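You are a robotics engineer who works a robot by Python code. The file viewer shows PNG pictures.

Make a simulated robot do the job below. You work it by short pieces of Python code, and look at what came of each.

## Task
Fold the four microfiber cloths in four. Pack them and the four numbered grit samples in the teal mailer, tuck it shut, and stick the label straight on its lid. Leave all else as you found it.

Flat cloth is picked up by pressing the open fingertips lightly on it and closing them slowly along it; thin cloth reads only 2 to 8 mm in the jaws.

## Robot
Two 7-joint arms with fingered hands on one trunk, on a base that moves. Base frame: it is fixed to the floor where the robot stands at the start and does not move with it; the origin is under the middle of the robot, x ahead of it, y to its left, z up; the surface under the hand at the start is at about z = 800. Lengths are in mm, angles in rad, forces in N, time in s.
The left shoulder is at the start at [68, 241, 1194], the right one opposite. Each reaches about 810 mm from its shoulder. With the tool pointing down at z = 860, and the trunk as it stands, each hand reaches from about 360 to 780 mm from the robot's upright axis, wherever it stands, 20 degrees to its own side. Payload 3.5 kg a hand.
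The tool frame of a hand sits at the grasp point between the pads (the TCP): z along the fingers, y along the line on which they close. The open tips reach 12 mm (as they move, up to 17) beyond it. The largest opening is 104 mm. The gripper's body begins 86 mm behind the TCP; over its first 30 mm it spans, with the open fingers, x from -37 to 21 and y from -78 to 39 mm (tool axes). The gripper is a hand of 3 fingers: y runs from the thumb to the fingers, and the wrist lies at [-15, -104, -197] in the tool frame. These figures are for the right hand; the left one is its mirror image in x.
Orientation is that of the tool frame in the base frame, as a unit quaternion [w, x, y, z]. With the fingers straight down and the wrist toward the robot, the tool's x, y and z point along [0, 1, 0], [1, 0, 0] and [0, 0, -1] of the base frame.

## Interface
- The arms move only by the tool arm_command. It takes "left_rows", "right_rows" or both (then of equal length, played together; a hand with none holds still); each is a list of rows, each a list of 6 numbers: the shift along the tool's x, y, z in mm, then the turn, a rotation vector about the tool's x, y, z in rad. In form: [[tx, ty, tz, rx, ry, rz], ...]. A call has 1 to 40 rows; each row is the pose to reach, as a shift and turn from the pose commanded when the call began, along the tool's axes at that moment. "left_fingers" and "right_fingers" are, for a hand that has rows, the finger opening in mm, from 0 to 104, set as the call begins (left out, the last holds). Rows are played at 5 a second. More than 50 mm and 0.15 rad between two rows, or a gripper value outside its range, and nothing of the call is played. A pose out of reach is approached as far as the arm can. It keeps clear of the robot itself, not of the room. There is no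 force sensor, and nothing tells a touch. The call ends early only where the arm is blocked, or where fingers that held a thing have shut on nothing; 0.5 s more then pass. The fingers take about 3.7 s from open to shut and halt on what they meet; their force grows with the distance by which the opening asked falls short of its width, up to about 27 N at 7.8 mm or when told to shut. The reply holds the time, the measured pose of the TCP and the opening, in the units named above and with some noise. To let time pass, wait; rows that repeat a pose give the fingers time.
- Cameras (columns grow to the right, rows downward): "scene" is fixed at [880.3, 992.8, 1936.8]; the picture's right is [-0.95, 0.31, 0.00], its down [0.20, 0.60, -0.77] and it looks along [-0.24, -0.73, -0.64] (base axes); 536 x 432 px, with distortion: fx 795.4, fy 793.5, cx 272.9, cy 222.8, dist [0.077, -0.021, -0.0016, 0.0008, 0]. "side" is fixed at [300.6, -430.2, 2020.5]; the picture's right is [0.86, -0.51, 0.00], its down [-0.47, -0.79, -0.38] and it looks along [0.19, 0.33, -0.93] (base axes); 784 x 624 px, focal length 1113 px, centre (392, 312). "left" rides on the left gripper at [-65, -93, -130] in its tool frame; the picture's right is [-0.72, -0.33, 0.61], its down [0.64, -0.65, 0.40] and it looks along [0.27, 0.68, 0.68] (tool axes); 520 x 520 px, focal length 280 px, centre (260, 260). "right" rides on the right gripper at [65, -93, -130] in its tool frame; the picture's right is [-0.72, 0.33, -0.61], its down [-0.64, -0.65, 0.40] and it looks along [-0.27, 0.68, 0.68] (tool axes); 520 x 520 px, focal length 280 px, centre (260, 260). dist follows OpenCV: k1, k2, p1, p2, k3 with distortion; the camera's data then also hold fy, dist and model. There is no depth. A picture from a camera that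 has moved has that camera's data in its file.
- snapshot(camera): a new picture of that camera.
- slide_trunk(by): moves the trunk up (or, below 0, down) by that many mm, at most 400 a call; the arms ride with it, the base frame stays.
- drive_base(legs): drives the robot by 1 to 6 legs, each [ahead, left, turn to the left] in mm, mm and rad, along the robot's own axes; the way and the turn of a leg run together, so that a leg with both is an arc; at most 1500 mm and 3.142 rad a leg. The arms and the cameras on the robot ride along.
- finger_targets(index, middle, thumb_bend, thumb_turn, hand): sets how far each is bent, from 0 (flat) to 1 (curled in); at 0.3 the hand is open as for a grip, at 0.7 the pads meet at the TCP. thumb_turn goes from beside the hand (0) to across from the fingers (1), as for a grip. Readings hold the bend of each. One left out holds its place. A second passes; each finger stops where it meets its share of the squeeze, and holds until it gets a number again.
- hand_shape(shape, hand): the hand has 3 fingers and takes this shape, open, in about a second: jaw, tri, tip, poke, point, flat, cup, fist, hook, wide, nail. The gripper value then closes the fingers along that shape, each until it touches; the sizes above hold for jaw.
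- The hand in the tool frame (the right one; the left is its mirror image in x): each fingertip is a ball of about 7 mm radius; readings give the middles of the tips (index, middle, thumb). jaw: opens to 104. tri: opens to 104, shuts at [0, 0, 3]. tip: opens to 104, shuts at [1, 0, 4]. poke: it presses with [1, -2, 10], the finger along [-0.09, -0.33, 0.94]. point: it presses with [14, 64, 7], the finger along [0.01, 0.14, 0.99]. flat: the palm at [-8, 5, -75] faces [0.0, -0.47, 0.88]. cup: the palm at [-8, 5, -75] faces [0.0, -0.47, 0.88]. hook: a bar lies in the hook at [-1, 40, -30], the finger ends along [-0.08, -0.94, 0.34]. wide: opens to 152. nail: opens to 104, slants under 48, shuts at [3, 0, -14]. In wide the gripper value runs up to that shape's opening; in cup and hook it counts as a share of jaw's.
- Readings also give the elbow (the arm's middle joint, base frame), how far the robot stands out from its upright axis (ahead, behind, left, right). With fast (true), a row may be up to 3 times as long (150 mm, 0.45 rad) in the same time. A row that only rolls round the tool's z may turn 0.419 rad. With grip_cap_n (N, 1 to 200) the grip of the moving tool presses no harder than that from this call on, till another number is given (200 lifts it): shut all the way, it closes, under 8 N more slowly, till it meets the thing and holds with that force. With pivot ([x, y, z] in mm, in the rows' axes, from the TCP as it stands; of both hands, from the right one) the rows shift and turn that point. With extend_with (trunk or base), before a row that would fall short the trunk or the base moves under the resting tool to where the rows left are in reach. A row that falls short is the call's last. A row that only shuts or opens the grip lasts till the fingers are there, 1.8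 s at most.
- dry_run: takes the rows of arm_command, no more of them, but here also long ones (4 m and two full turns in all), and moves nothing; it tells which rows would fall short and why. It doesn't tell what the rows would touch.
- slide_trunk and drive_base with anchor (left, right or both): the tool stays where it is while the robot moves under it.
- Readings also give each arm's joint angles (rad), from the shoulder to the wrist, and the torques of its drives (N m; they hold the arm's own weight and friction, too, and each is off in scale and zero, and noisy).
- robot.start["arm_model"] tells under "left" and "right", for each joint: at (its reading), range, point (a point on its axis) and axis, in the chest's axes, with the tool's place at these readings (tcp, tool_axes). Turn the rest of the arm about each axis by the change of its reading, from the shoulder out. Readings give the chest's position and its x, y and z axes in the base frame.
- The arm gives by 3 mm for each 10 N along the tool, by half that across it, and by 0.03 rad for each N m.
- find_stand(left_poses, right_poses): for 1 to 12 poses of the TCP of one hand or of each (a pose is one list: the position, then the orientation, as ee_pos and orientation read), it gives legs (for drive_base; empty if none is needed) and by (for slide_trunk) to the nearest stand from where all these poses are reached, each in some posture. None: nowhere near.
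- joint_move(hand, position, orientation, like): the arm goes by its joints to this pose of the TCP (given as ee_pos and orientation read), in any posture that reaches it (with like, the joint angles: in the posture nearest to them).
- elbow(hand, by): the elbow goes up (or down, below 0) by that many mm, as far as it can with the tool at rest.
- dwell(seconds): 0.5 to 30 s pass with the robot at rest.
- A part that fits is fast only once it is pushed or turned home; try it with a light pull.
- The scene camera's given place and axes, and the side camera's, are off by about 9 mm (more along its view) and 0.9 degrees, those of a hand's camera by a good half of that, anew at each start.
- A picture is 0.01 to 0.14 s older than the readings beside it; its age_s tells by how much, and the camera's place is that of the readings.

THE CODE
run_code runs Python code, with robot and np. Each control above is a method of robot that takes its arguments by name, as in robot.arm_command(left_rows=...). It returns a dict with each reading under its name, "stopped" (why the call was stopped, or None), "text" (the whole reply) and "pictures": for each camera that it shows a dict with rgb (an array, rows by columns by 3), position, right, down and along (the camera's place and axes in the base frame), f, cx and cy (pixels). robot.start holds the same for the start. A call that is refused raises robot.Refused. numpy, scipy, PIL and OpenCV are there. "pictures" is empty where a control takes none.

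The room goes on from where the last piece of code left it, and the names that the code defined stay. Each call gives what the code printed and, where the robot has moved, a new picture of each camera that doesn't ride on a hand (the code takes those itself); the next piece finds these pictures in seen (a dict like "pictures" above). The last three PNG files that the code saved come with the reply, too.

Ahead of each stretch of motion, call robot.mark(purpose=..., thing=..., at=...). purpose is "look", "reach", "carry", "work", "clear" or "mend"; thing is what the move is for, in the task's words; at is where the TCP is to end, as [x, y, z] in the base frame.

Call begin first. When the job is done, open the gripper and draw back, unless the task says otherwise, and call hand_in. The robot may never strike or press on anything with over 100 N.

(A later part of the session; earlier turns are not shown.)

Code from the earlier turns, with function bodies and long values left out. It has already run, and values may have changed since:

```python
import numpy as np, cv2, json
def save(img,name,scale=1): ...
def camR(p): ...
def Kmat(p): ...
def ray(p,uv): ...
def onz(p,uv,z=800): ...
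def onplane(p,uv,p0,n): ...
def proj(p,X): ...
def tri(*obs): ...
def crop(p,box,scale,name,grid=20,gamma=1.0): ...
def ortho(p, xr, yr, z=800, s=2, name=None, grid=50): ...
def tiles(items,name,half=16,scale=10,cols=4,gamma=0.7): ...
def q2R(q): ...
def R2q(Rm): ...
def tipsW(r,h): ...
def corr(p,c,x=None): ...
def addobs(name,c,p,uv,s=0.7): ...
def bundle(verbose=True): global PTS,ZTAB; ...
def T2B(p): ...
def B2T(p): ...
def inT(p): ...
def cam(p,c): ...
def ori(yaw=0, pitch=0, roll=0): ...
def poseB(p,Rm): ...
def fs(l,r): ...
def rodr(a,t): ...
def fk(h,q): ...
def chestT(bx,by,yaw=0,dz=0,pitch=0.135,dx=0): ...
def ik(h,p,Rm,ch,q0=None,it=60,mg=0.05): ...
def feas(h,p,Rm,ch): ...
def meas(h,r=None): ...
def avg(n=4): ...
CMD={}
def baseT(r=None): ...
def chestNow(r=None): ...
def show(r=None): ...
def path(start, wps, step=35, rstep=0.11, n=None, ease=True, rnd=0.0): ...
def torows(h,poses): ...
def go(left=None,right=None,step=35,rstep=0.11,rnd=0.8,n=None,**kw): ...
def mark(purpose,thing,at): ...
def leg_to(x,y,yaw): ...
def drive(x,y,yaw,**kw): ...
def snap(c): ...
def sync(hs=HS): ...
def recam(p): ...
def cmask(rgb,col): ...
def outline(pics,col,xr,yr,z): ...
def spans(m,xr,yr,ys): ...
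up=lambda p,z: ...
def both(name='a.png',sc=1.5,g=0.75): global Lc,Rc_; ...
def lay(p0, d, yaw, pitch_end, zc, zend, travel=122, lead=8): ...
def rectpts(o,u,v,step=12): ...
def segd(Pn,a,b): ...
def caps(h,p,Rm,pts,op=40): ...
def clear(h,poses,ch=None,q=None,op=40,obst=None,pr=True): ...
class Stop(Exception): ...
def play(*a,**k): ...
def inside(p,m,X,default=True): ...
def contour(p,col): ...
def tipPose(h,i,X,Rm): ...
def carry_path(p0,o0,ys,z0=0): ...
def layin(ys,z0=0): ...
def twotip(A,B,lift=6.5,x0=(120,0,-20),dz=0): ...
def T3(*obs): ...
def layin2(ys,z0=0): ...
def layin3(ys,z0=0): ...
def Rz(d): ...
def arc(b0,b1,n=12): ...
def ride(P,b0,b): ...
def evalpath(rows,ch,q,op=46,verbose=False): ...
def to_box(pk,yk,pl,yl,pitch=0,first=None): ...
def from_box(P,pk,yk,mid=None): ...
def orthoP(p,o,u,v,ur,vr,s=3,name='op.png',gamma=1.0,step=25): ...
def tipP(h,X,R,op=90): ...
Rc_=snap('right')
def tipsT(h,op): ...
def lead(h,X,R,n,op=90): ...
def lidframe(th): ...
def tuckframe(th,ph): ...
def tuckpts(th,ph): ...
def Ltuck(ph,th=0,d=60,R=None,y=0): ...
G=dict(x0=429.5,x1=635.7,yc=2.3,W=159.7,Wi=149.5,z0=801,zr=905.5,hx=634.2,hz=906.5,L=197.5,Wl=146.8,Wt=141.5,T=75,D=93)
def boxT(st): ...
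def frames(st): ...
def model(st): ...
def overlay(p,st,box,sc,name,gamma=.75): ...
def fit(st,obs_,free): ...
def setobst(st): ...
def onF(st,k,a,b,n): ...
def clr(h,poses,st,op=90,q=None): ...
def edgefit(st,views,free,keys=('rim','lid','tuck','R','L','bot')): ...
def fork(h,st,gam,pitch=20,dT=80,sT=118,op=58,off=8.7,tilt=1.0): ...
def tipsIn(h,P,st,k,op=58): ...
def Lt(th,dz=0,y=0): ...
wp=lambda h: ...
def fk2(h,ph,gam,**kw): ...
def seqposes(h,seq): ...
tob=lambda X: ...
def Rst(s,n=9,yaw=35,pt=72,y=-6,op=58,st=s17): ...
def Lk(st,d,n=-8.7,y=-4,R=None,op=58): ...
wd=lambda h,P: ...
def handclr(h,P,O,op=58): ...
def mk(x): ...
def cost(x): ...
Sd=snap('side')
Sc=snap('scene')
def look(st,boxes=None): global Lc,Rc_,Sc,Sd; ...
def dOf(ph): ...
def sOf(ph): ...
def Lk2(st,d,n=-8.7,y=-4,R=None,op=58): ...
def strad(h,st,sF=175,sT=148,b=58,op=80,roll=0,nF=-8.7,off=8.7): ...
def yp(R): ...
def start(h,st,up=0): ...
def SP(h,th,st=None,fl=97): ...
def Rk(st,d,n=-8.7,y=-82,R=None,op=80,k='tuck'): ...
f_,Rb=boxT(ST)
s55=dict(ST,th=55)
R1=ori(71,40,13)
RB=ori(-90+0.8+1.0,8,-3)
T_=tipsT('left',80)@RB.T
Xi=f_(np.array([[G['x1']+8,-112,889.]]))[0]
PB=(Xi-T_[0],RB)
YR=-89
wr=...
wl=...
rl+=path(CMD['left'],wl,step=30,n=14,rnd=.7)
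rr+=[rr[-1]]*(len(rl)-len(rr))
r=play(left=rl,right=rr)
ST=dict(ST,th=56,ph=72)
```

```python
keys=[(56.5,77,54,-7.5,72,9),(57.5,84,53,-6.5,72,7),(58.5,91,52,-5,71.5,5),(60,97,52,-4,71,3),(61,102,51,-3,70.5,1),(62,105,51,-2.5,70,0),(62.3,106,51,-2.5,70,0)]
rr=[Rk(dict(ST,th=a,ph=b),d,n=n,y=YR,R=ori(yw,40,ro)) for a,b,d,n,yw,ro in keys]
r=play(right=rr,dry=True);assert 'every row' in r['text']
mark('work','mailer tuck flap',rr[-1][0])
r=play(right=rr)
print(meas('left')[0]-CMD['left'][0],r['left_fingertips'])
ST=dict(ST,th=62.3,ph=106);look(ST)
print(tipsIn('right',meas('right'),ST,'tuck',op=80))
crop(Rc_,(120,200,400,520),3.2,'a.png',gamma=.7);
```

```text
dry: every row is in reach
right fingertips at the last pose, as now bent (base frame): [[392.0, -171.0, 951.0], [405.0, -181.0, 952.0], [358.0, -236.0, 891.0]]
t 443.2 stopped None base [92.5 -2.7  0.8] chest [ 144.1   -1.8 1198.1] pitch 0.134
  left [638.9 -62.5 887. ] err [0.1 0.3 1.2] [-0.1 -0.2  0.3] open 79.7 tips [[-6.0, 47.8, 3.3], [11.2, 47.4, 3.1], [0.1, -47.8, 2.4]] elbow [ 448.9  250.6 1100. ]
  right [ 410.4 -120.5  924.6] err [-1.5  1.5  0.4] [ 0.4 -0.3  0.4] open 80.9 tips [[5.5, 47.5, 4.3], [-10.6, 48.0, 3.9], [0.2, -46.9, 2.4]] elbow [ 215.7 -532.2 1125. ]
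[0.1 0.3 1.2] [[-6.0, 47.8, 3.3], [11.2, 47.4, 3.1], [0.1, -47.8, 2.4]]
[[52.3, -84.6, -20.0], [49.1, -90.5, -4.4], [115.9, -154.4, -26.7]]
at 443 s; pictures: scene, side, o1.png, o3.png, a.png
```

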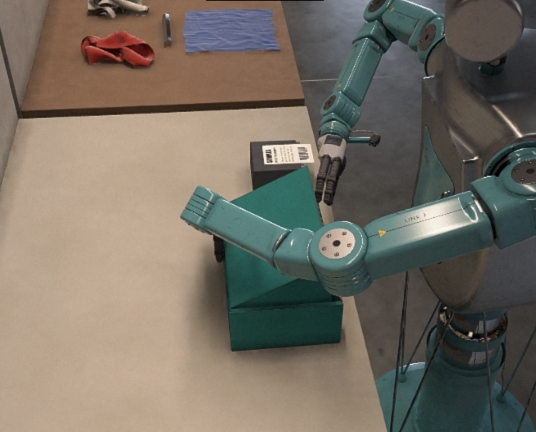

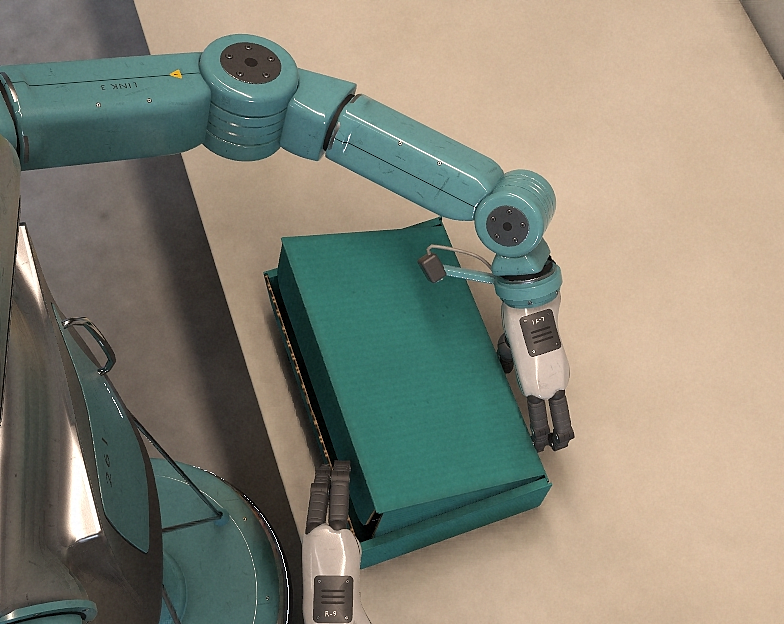

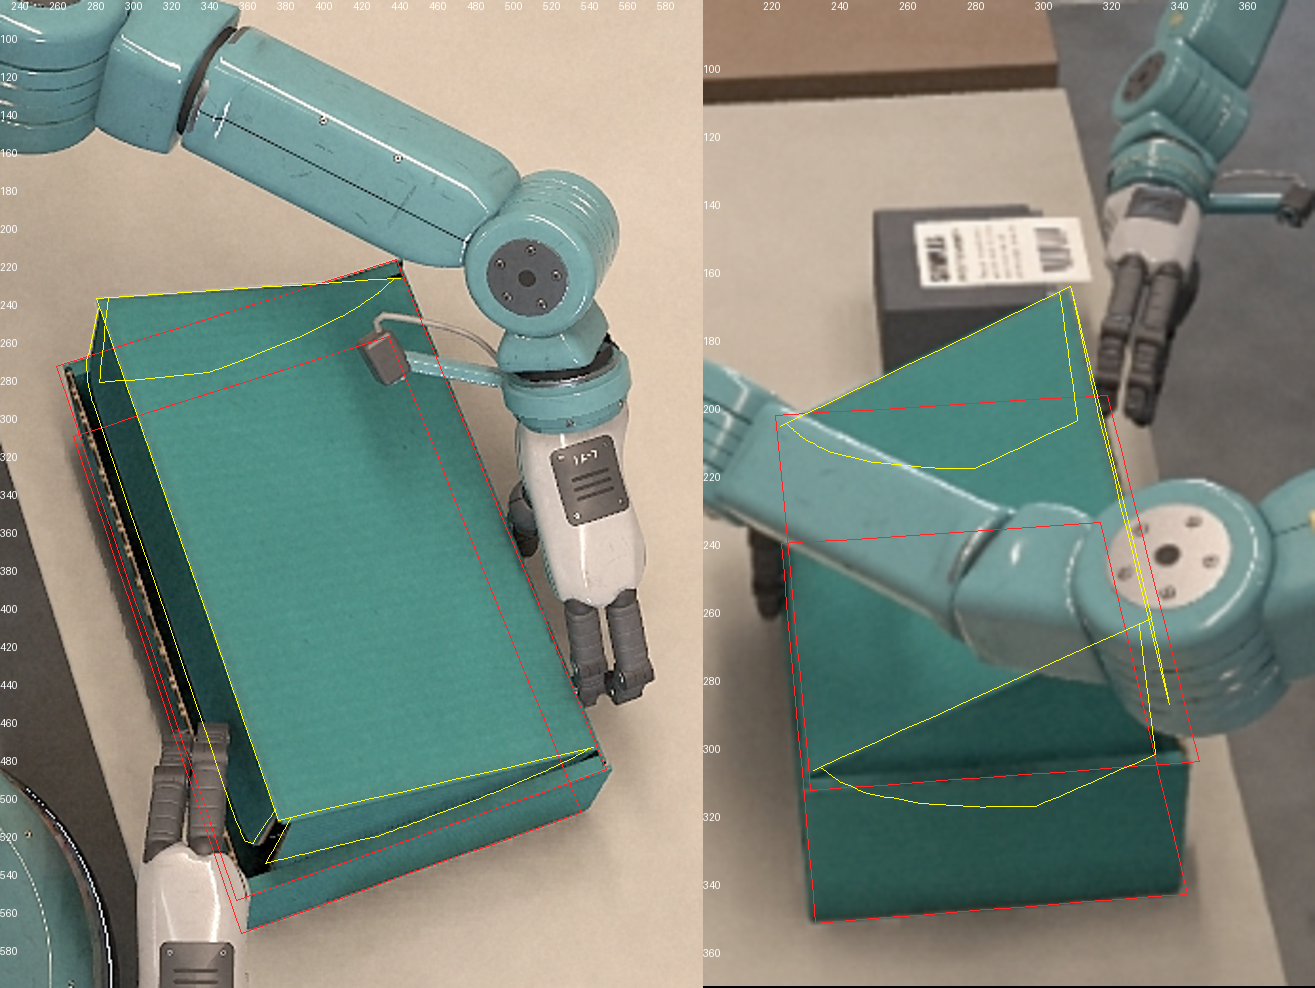

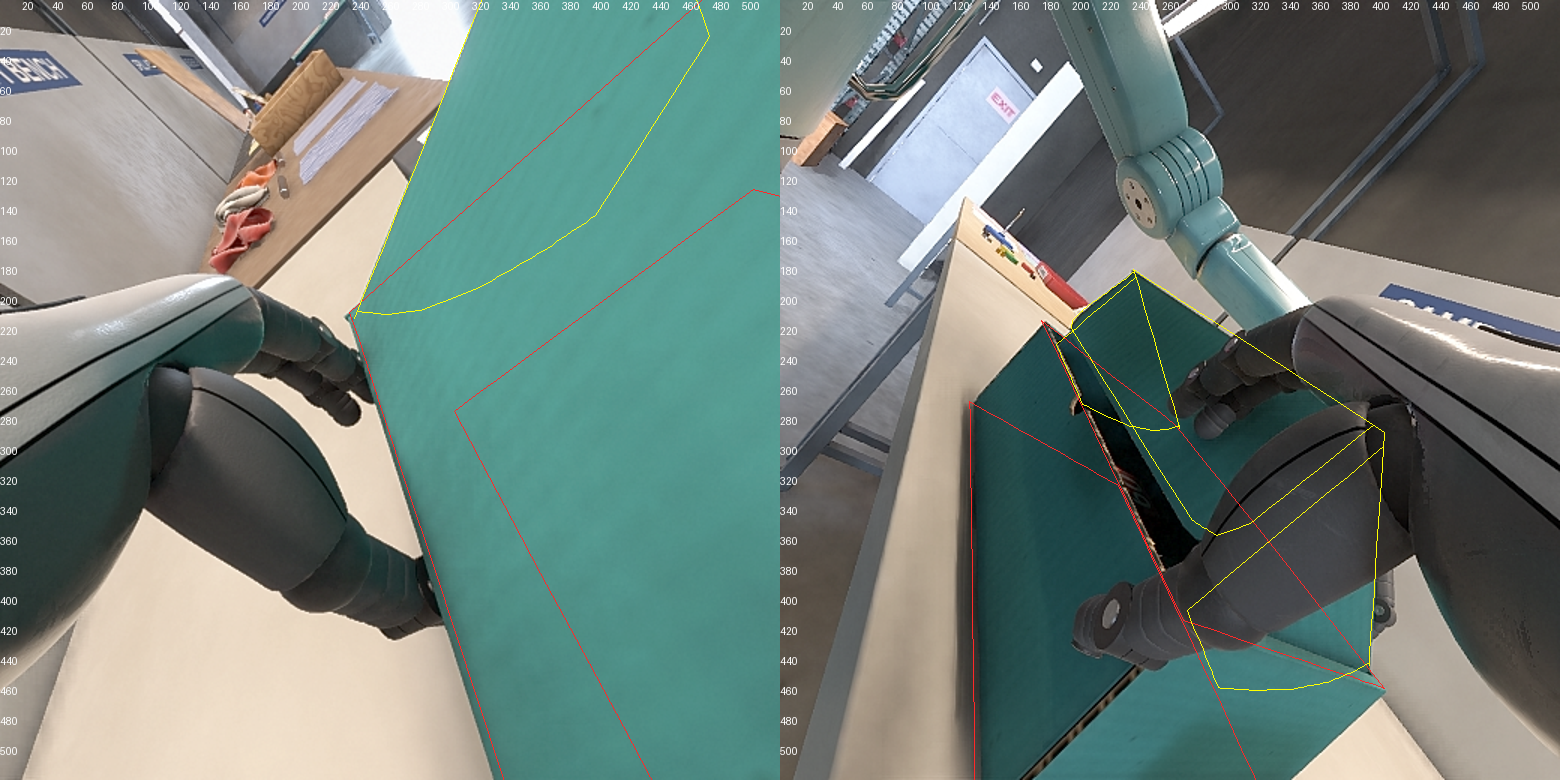

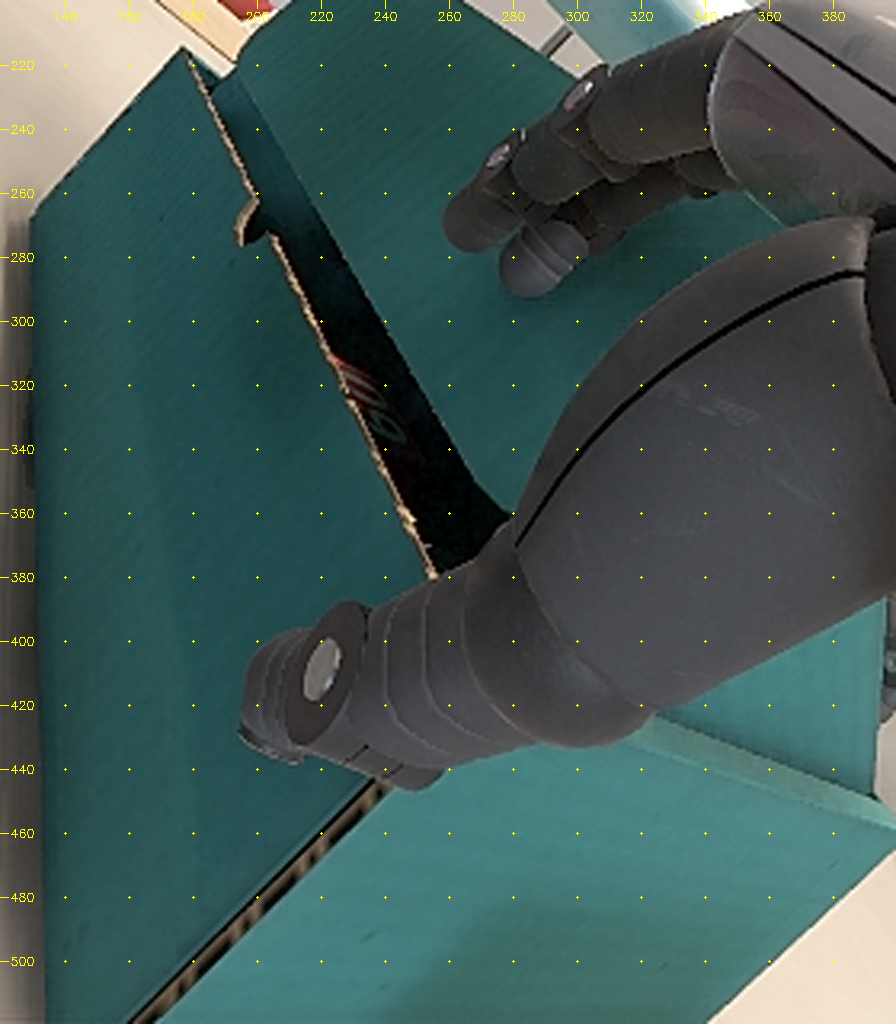

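```python
ST=dict(ST,dx=-8.5,th=62.5,ph=107.5)
R70=ori(70,40,0)
print(tipsIn('right',CMD['right'],ST,'tuck',op=80))
keys=[(64,107,50,-5.3),(66.5,106.5,50,-5.3),(69,105,50,-5.3),(71,103,49.5,-5.5),(72.3,101,49,-6),(72.6,100.5,49,-6)]
rr=[Rk(dict(ST,th=a,ph=b),d,n=n,y=YR,R=R70) for a,b,d,n in keys]
print(np.round(rr[-1][0]+tipsT('right',80)@R70.T,1), clr('right',rr[-1:],dict(ST,th=72.6,ph=100),op=80))
r=play(right=rr,dry=True);assert 'every row' in r['text']
mark('work','mailer tuck flap',rr[-1][0])
r=play(right=rr)
ST=dict(ST,th=72.6,ph=100.5);look(ST)
print(tipsIn('right',meas('right'),ST,'tuck',op=80))
crop(Rc_,(120,180,400,520),3,'a.png',gamma=.7);
```

```text
[[51.9, -85.9, -22.1], [49.1, -92.0, -6.4], [114.8, -156.0, -31.5]]
[[ 409.2  -84.1  919.6]
 [ 425.1  -89.9  919.6]
 [ 389.9 -154.5  859.2]] ({'walls': (1, 'fing'), 'disp': (42, 'wrist'), 'lid': (9, 'fing2'), 'tuck': (0, 'fing'), 'R': (30, 'fing2'), 'L': (222, 'fing')}, 0.0, array([ 210., -529., 1108.]))
dry: every row is in reach
right fingertips at the last pose, as now bent (base frame): [[382.0, -169.0, 919.0], [396.0, -177.0, 920.0], [348.0, -234.0, 859.0]]
t 444.9 stopped None base [92.5 -2.7  0.8] chest [ 144.5   -1.9 1198.1] pitch 0.134
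  left [639.1 -62.5 886.7] err [0.3 0.2 0.9] [-0.1 -0.1  0.4] open 79.2 tips [[-6.0, 47.8, 3.3], [11.2, 47.4, 3.1], [0.1, -47.8, 2.4]] elbow [ 448.9  250.6 1100. ]
  right [ 401.6 -121.7  892. ] err [-0.   0.5 -0.2] [ 0.3 -0.1  0. ] open 80.2 tips [[5.5, 47.5, 4.3], [-11.1, 46.6, 4.1], [0.2, -46.9, 2.4]] elbow [ 210.6 -528.2 1107. ]
[[50.0, -85.6, -21.9], [48.1, -91.6, -6.1], [112.7, -155.4, -34.5]]
at 445 s; pictures: scene, side, o1.png, o3.png, a.png
```

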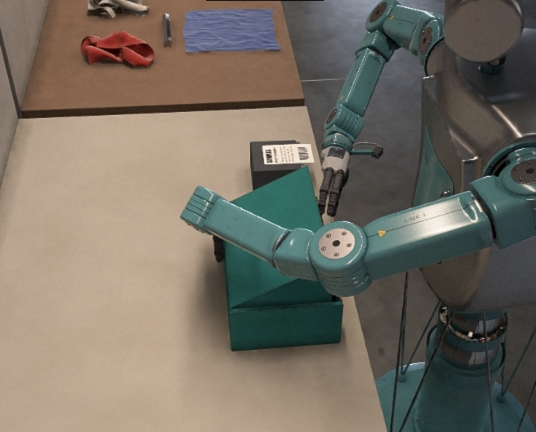

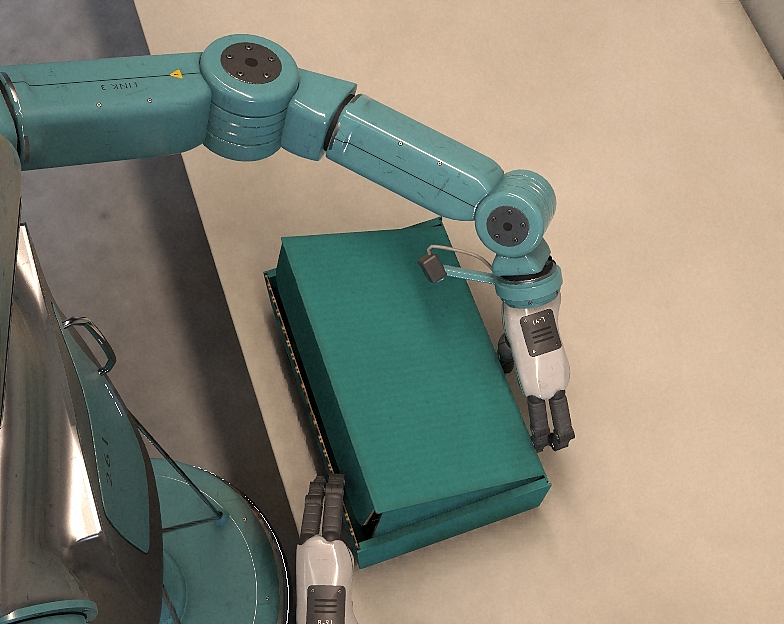

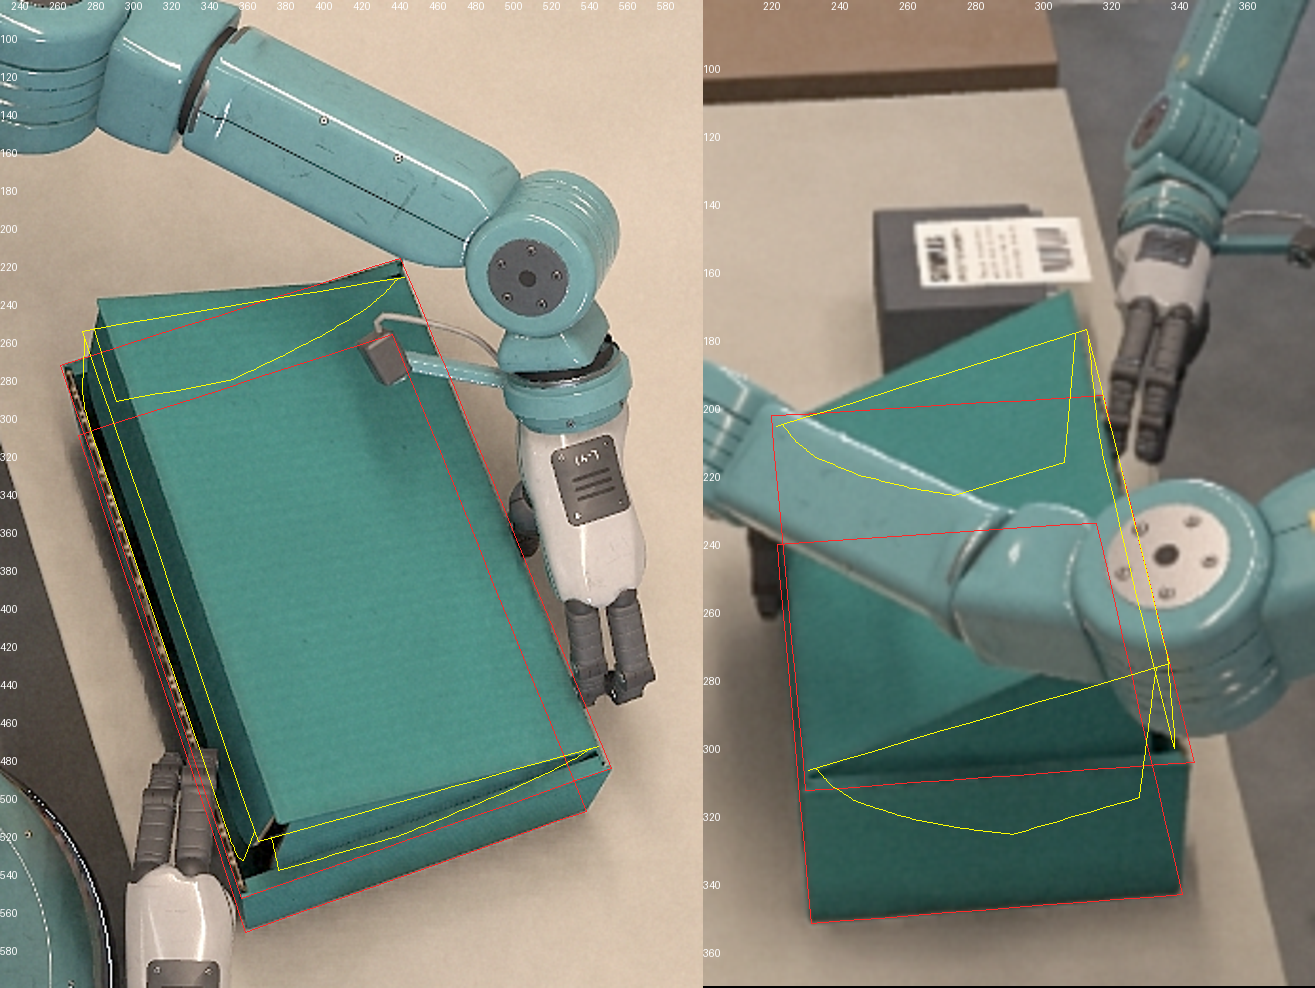

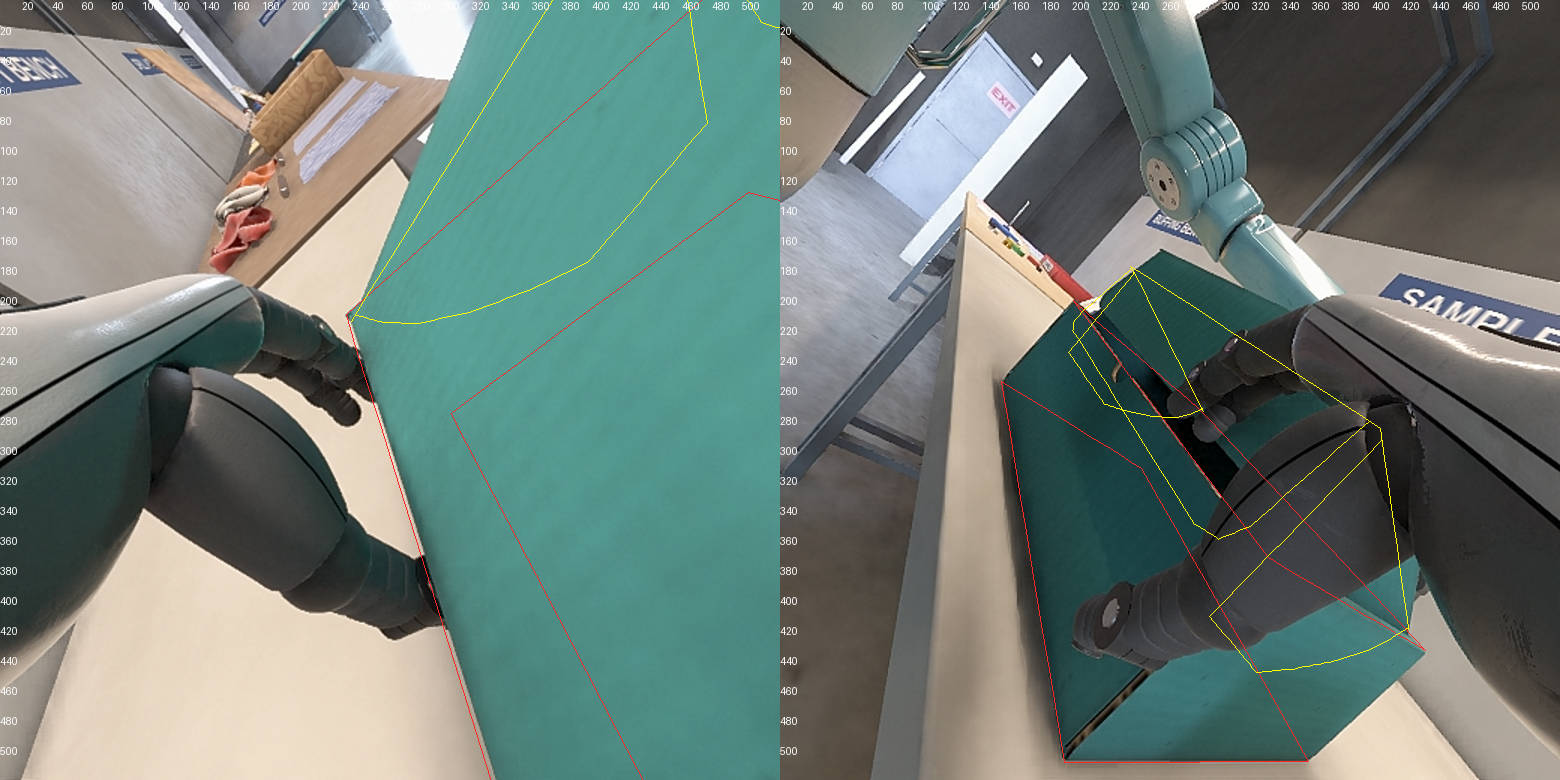

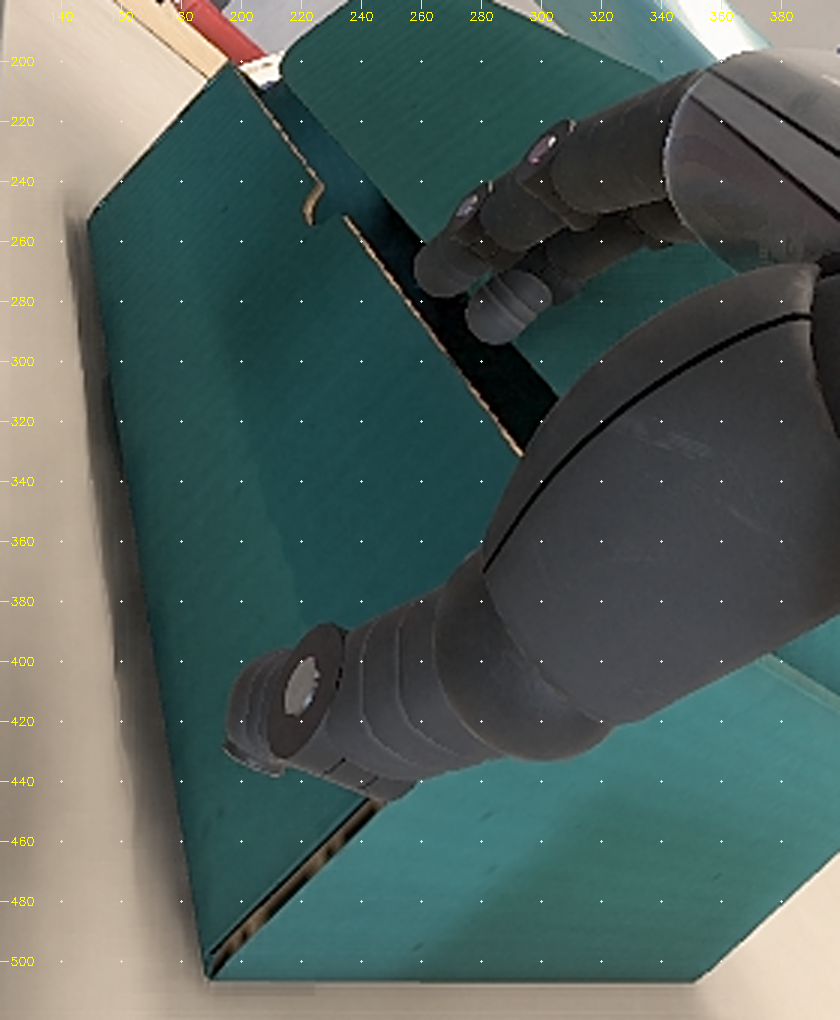

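```python
ST=dict(ST,th=62.7,ph=106)
RB2=ori(-88.2,-6,-3)
def Li(X,R): return (np.array(X,float)-R@tipsT('left',80)[0],R)
print(np.round(CMD['left'][0]+tipsT('left',80)@RB.T,1))
rl=[Li((634,-108,892),ori(-88.2,3,-3)),Li((633.6,-105,898),ori(-88.2,-3,-3)),Li((633.2,-102,905),RB2),Li((631.6,-100,910.5),RB2),Li((626.5,-98,914.3),RB2)]
rl+=[Li(onF(ST,'lid',s,-99,-6.2),RB2) for s in (16,38,62,82,90)]
print([np.round(p[0]+p[1]@tipsT('left',80)[0]).tolist() for p in rl],[round(wd('left',p)) for p in rl])
print(tipsIn('left',rl[-1],ST,'lid',op=80),clr('left',rl[5:],ST,op=80))
r=play(left=rl,dry=True);assert 'every row' in r['text']
mark('mend','mailer lid',rl[-1][0])
r=play(left=rl)
look(ST)
print(tipsIn('right',meas('right'),ST,'tuck',op=80),tipsIn('left',meas('left'),ST,'lid',op=80))
crop(Rc_,(120,180,400,520),3,'a.png',gamma=.7);
```

```text
[[ 634.1 -109.9  889. ]
 [ 651.1 -109.5  888.1]
 [ 637.2  -16.2  876. ]]
[[634.0, -108.0, 892.0], [634.0, -105.0, 898.0], [633.0, -102.0, 905.0], [632.0, -100.0, 910.0], [626.0, -98.0, 914.0], [615.0, -94.0, 920.0], [595.0, -95.0, 930.0], [574.0, -95.0, 941.0], [556.0, -95.0, 950.0], [549.0, -95.0, 954.0]] [543, 546, 547, 544, 538, 525, 506, 486, 469, 463]
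[[90.0, -99.0, -6.2], [74.5, -98.6, -13.2], [90.7, -4.9, -17.1]] ({'walls': (36, 'fing'), 'disp': (189, 'fing2'), 'lid': (-4, 'fing'), 'tuck': (90, 'thumb2'), 'R': (29, 'fing'), 'L': (123, 'elbow')}, 0.1, array([ 459.,  290., 1171.]))
dry: every row is in reach
left fingertips at the last pose, as now bent (base frame): [[516.0, -210.0, 954.0], [532.0, -213.0, 954.0], [539.0, -118.0, 965.0]]
t 447.4 stopped None base [92.5 -2.7  0.8] chest [ 144.    -1.7 1198.8] pitch 0.133
  left [553.2 -47.6 963.6] err [-0.5  1.   1.2] [-0.  -0.1  0. ] open 79.2 tips [[-6.0, 47.8, 3.3], [11.2, 47.4, 3.1], [0.1, -47.8, 2.4]] elbow [ 458.5  290.6 1168.9]
  right [ 401.3 -121.4  892. ] err [-0.4  0.8 -0.2] [ 0.2 -0.1  0. ] open 80.4 tips [[5.5, 47.5, 4.3], [-11.1, 46.6, 4.1], [0.2, -46.9, 2.4]] elbow [ 210.6 -528.2 1107. ]
[[85.2, -85.3, -24.9], [82.1, -91.3, -9.3], [148.6, -155.2, -32.7]] [[90.9, -98.0, -7.1], [75.5, -97.6, -14.2], [91.7, -4.0, -18.0]]
at 447 s; pictures: scene, side, o1.png, o3.png, a.png
```

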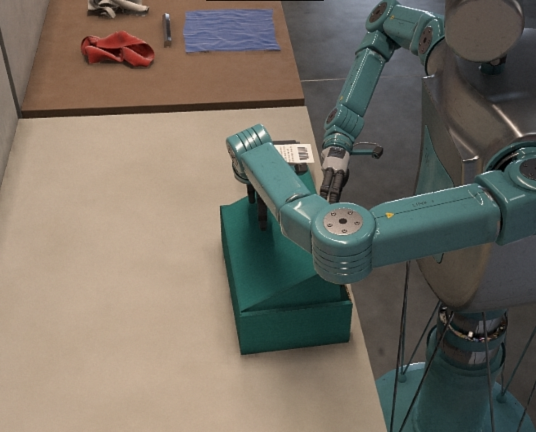

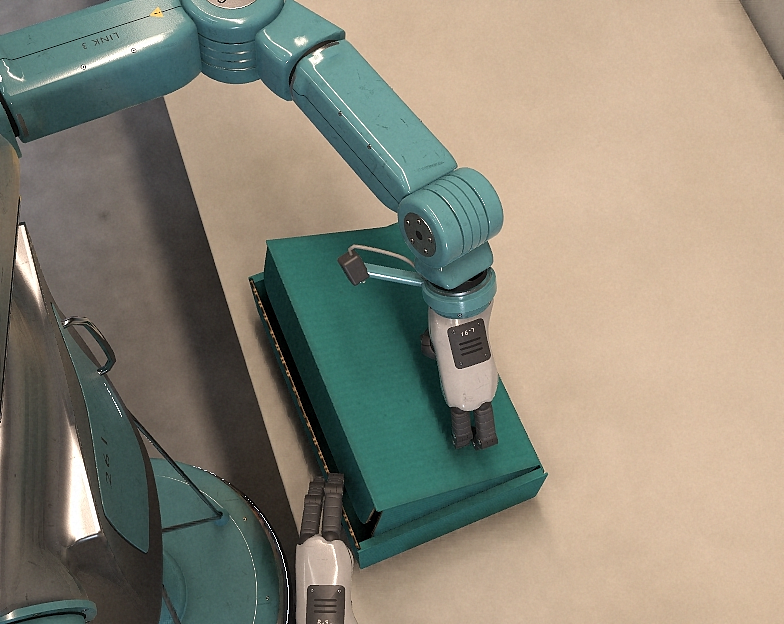

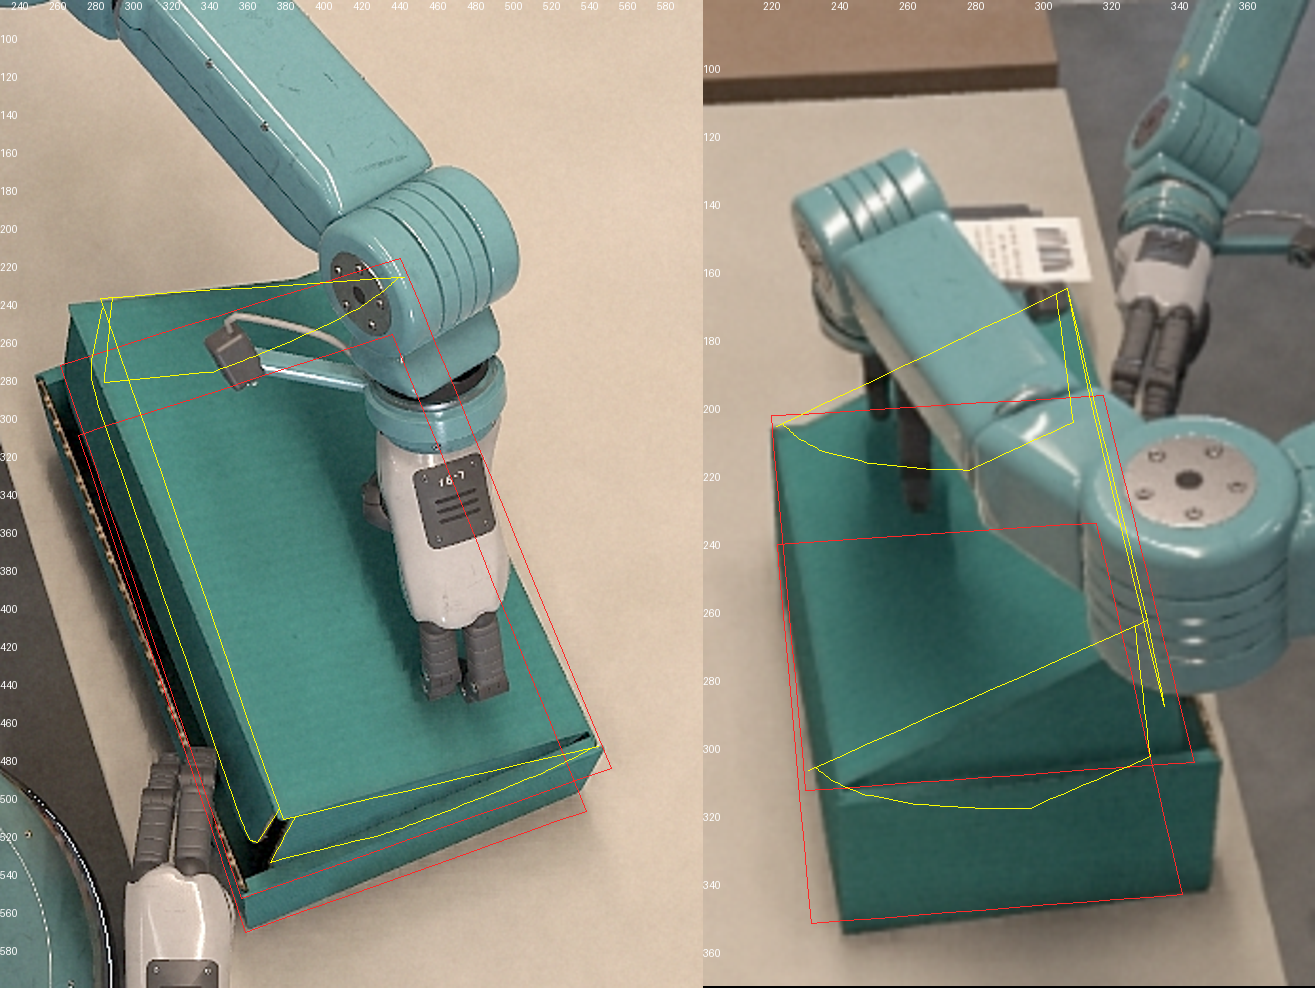

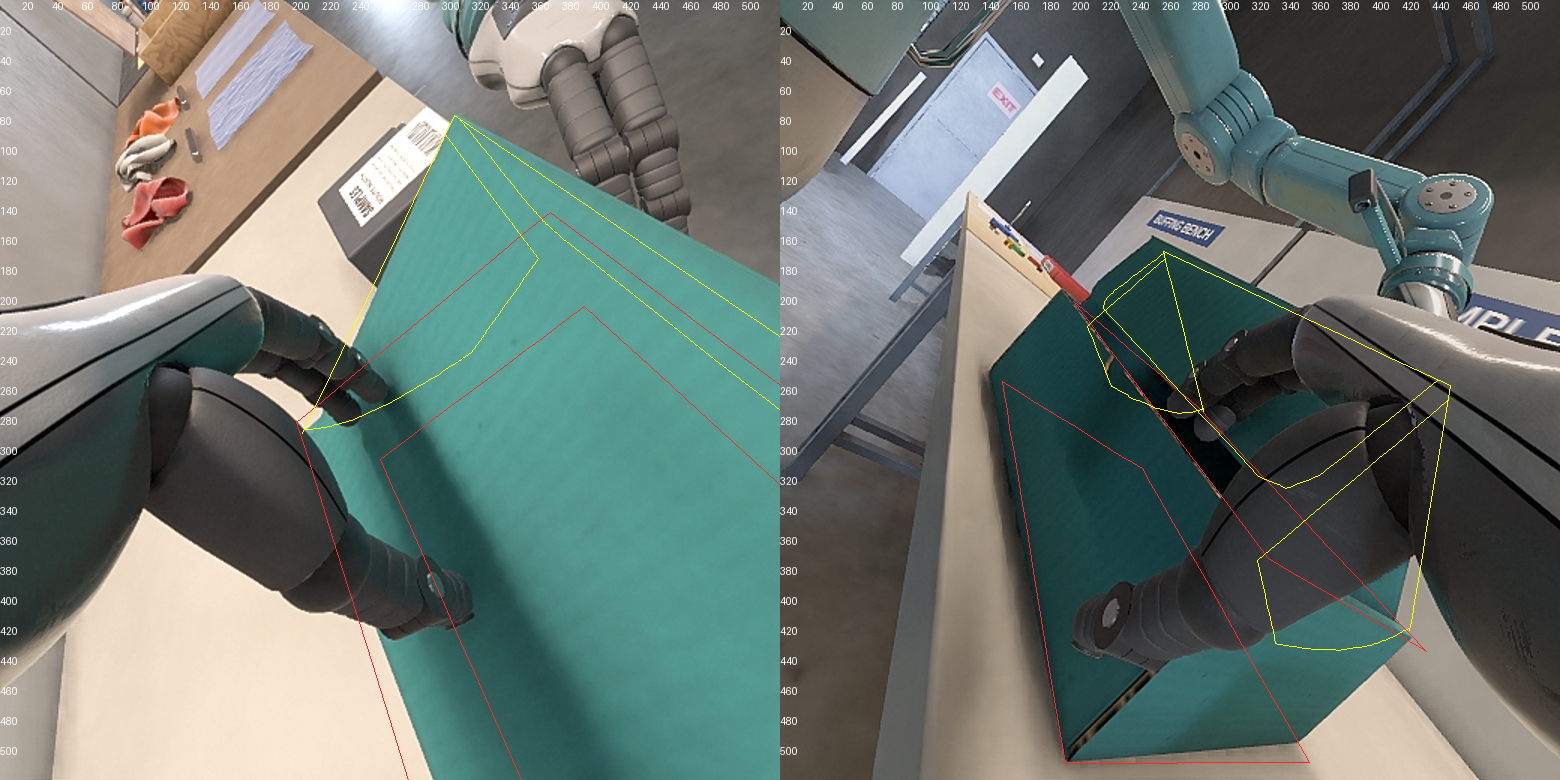

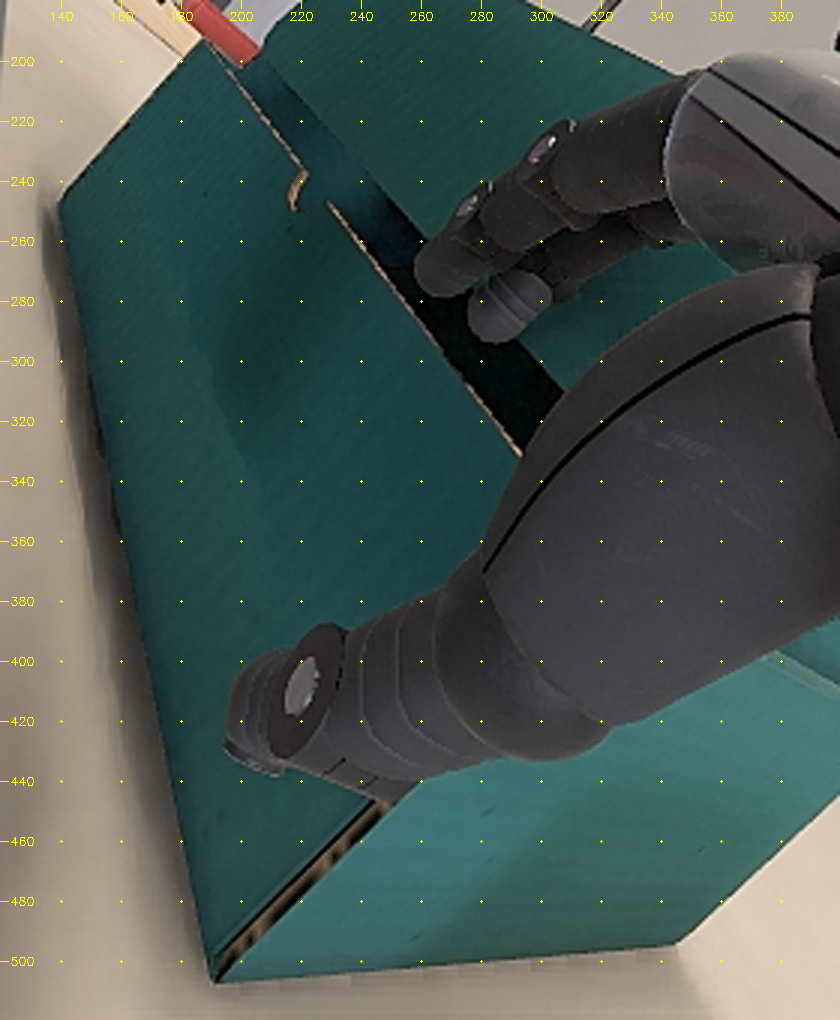

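```python
ST=fit(ST,[(Sd,'rFL',(248.4,277.9)),(Sd,'rFR',(358.4,550.6)),(Sd,'rBR',(546.9,473.2)),(Sd,'lL',(265.8,240)),(Sd,'lR',(377.9,509.5)),(Sc,'bBL',(240.7,354.2)),(Sc,'bFL',(348,341.6)),(Sc,'rFL',(351.9,302.1)),(Rc_,'bFR',(191,507)),(Rc_,'bBR',(345,494)),(Rc_,'bFL',(139.5,247))],['dx','dy','yaw','th'])
ST['ph']=108
look(ST)
print(tipsIn('right',meas('right'),ST,'tuck',op=80),tipsIn('left',meas('left'),ST,'lid',op=80))
```

```text
{'dx': -15.8, 'dy': 6.2, 'yaw': 3.8, 'th': 63.2, 'ph': 106, 'R': 91, 'L': 91} [[-0.8, -2.0], [-0.7, 0.9], [0.9, -0.4], [1.0, 0.4], [-0.4, -0.4], [-0.5, 0.8], [0.7, 0.5], [0.6, 1.0], [0.3, 0.2], [0.3, 0.3], [-1.2, 1.0]]
[[82.0, -85.3, -25.4], [79.6, -92.1, -10.0], [145.5, -154.1, -39.5]] [[89.3, -105.3, -8.7], [73.8, -105.8, -15.6], [85.5, -11.6, -21.8]]
at 447 s; pictures: o1.png, o3.png
```

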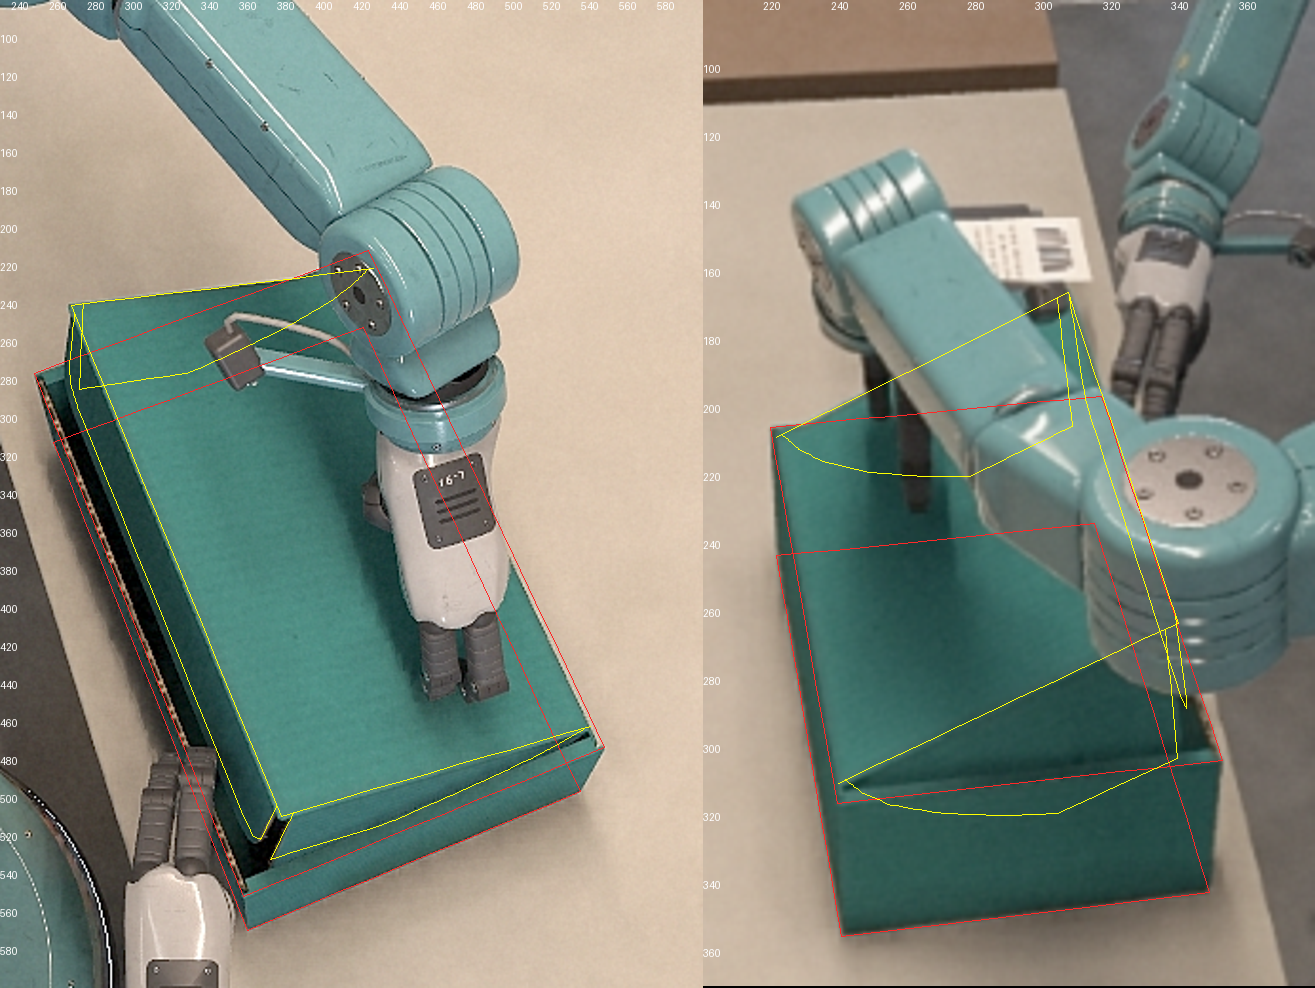

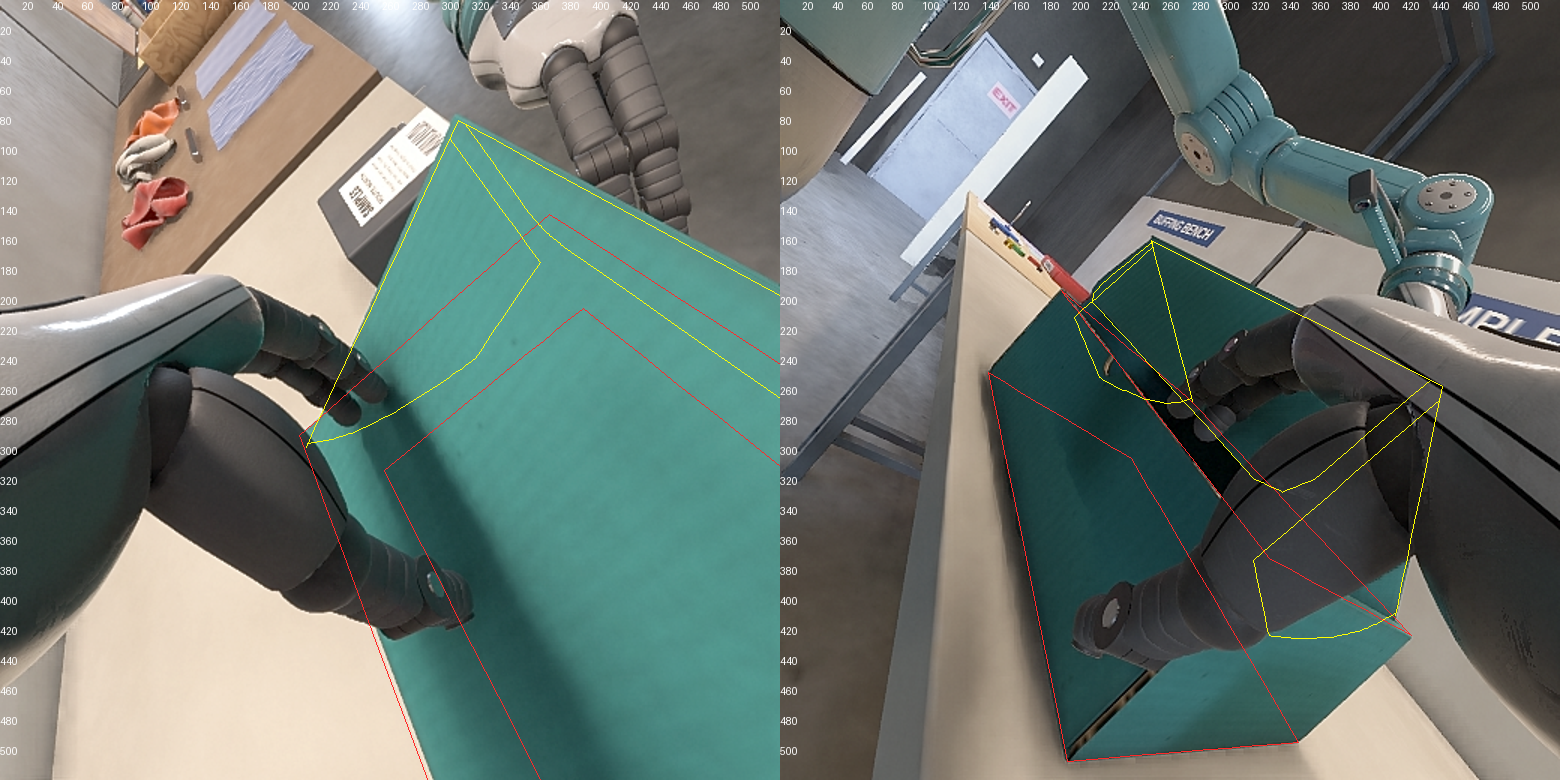

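```python
ST['ph']=107
rl=[Li(onF(dict(ST,th=t),'lid',s,-105,-8.7),ori(yw,pt,-3)) for t,s,yw,pt in ((65.5,90,-87.7,-5),(68.5,91,-87,-4),(71.5,92,-86,-3),(74,93,-85.5,-2.5),(75,93,-85,-2))]
r=play(left=rl,dry=True);assert 'every row' in r['text']
mark('work','mailer lid',rl[-1][0])
r=play(left=rl)
ST=dict(ST,th=72,ph=104);look(ST)
print(tipsIn('right',meas('right'),ST,'tuck',op=80),tipsIn('left',meas('left'),ST,'lid',op=80))
crop(Rc_,(120,180,400,520),3,'a.png',gamma=.7);
```

```text
dry: every row is in reach
left fingertips at the last pose, as now bent (base frame): [[504.0, -207.0, 940.0], [521.0, -209.0, 940.0], [522.0, -113.0, 944.0]]
t 448.8 stopped None base [92.5 -2.8  0.8] chest [ 144.1   -1.8 1198.8] pitch 0.133
  left [540.5 -47.  948.7] err [1.7 0.4 3.9] [-0.5 -0.3  0.4] open 78.7 tips [[-6.0, 48.1, 2.8], [11.2, 47.4, 3.1], [0.1, -47.8, 2.4]] elbow [ 451.3  314.6 1153. ]
  right [ 401.  -121.9  890.4] err [-0.7  0.3 -1.8] [ 0.  -0.1  0.3] open 79.7 tips [[5.5, 47.5, 4.3], [-11.0, 45.7, 4.5], [0.2, -46.9, 2.4]] elbow [ 210.6 -528.2 1107. ]
[[52.5, -85.6, -23.0], [51.4, -92.4, -7.4], [114.4, -154.7, -42.1]] [[92.7, -104.8, -8.6], [76.3, -104.3, -13.1], [90.3, -10.2, -12.1]]
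at 449 s; pictures: scene, side, o1.png, o3.png, a.png
```

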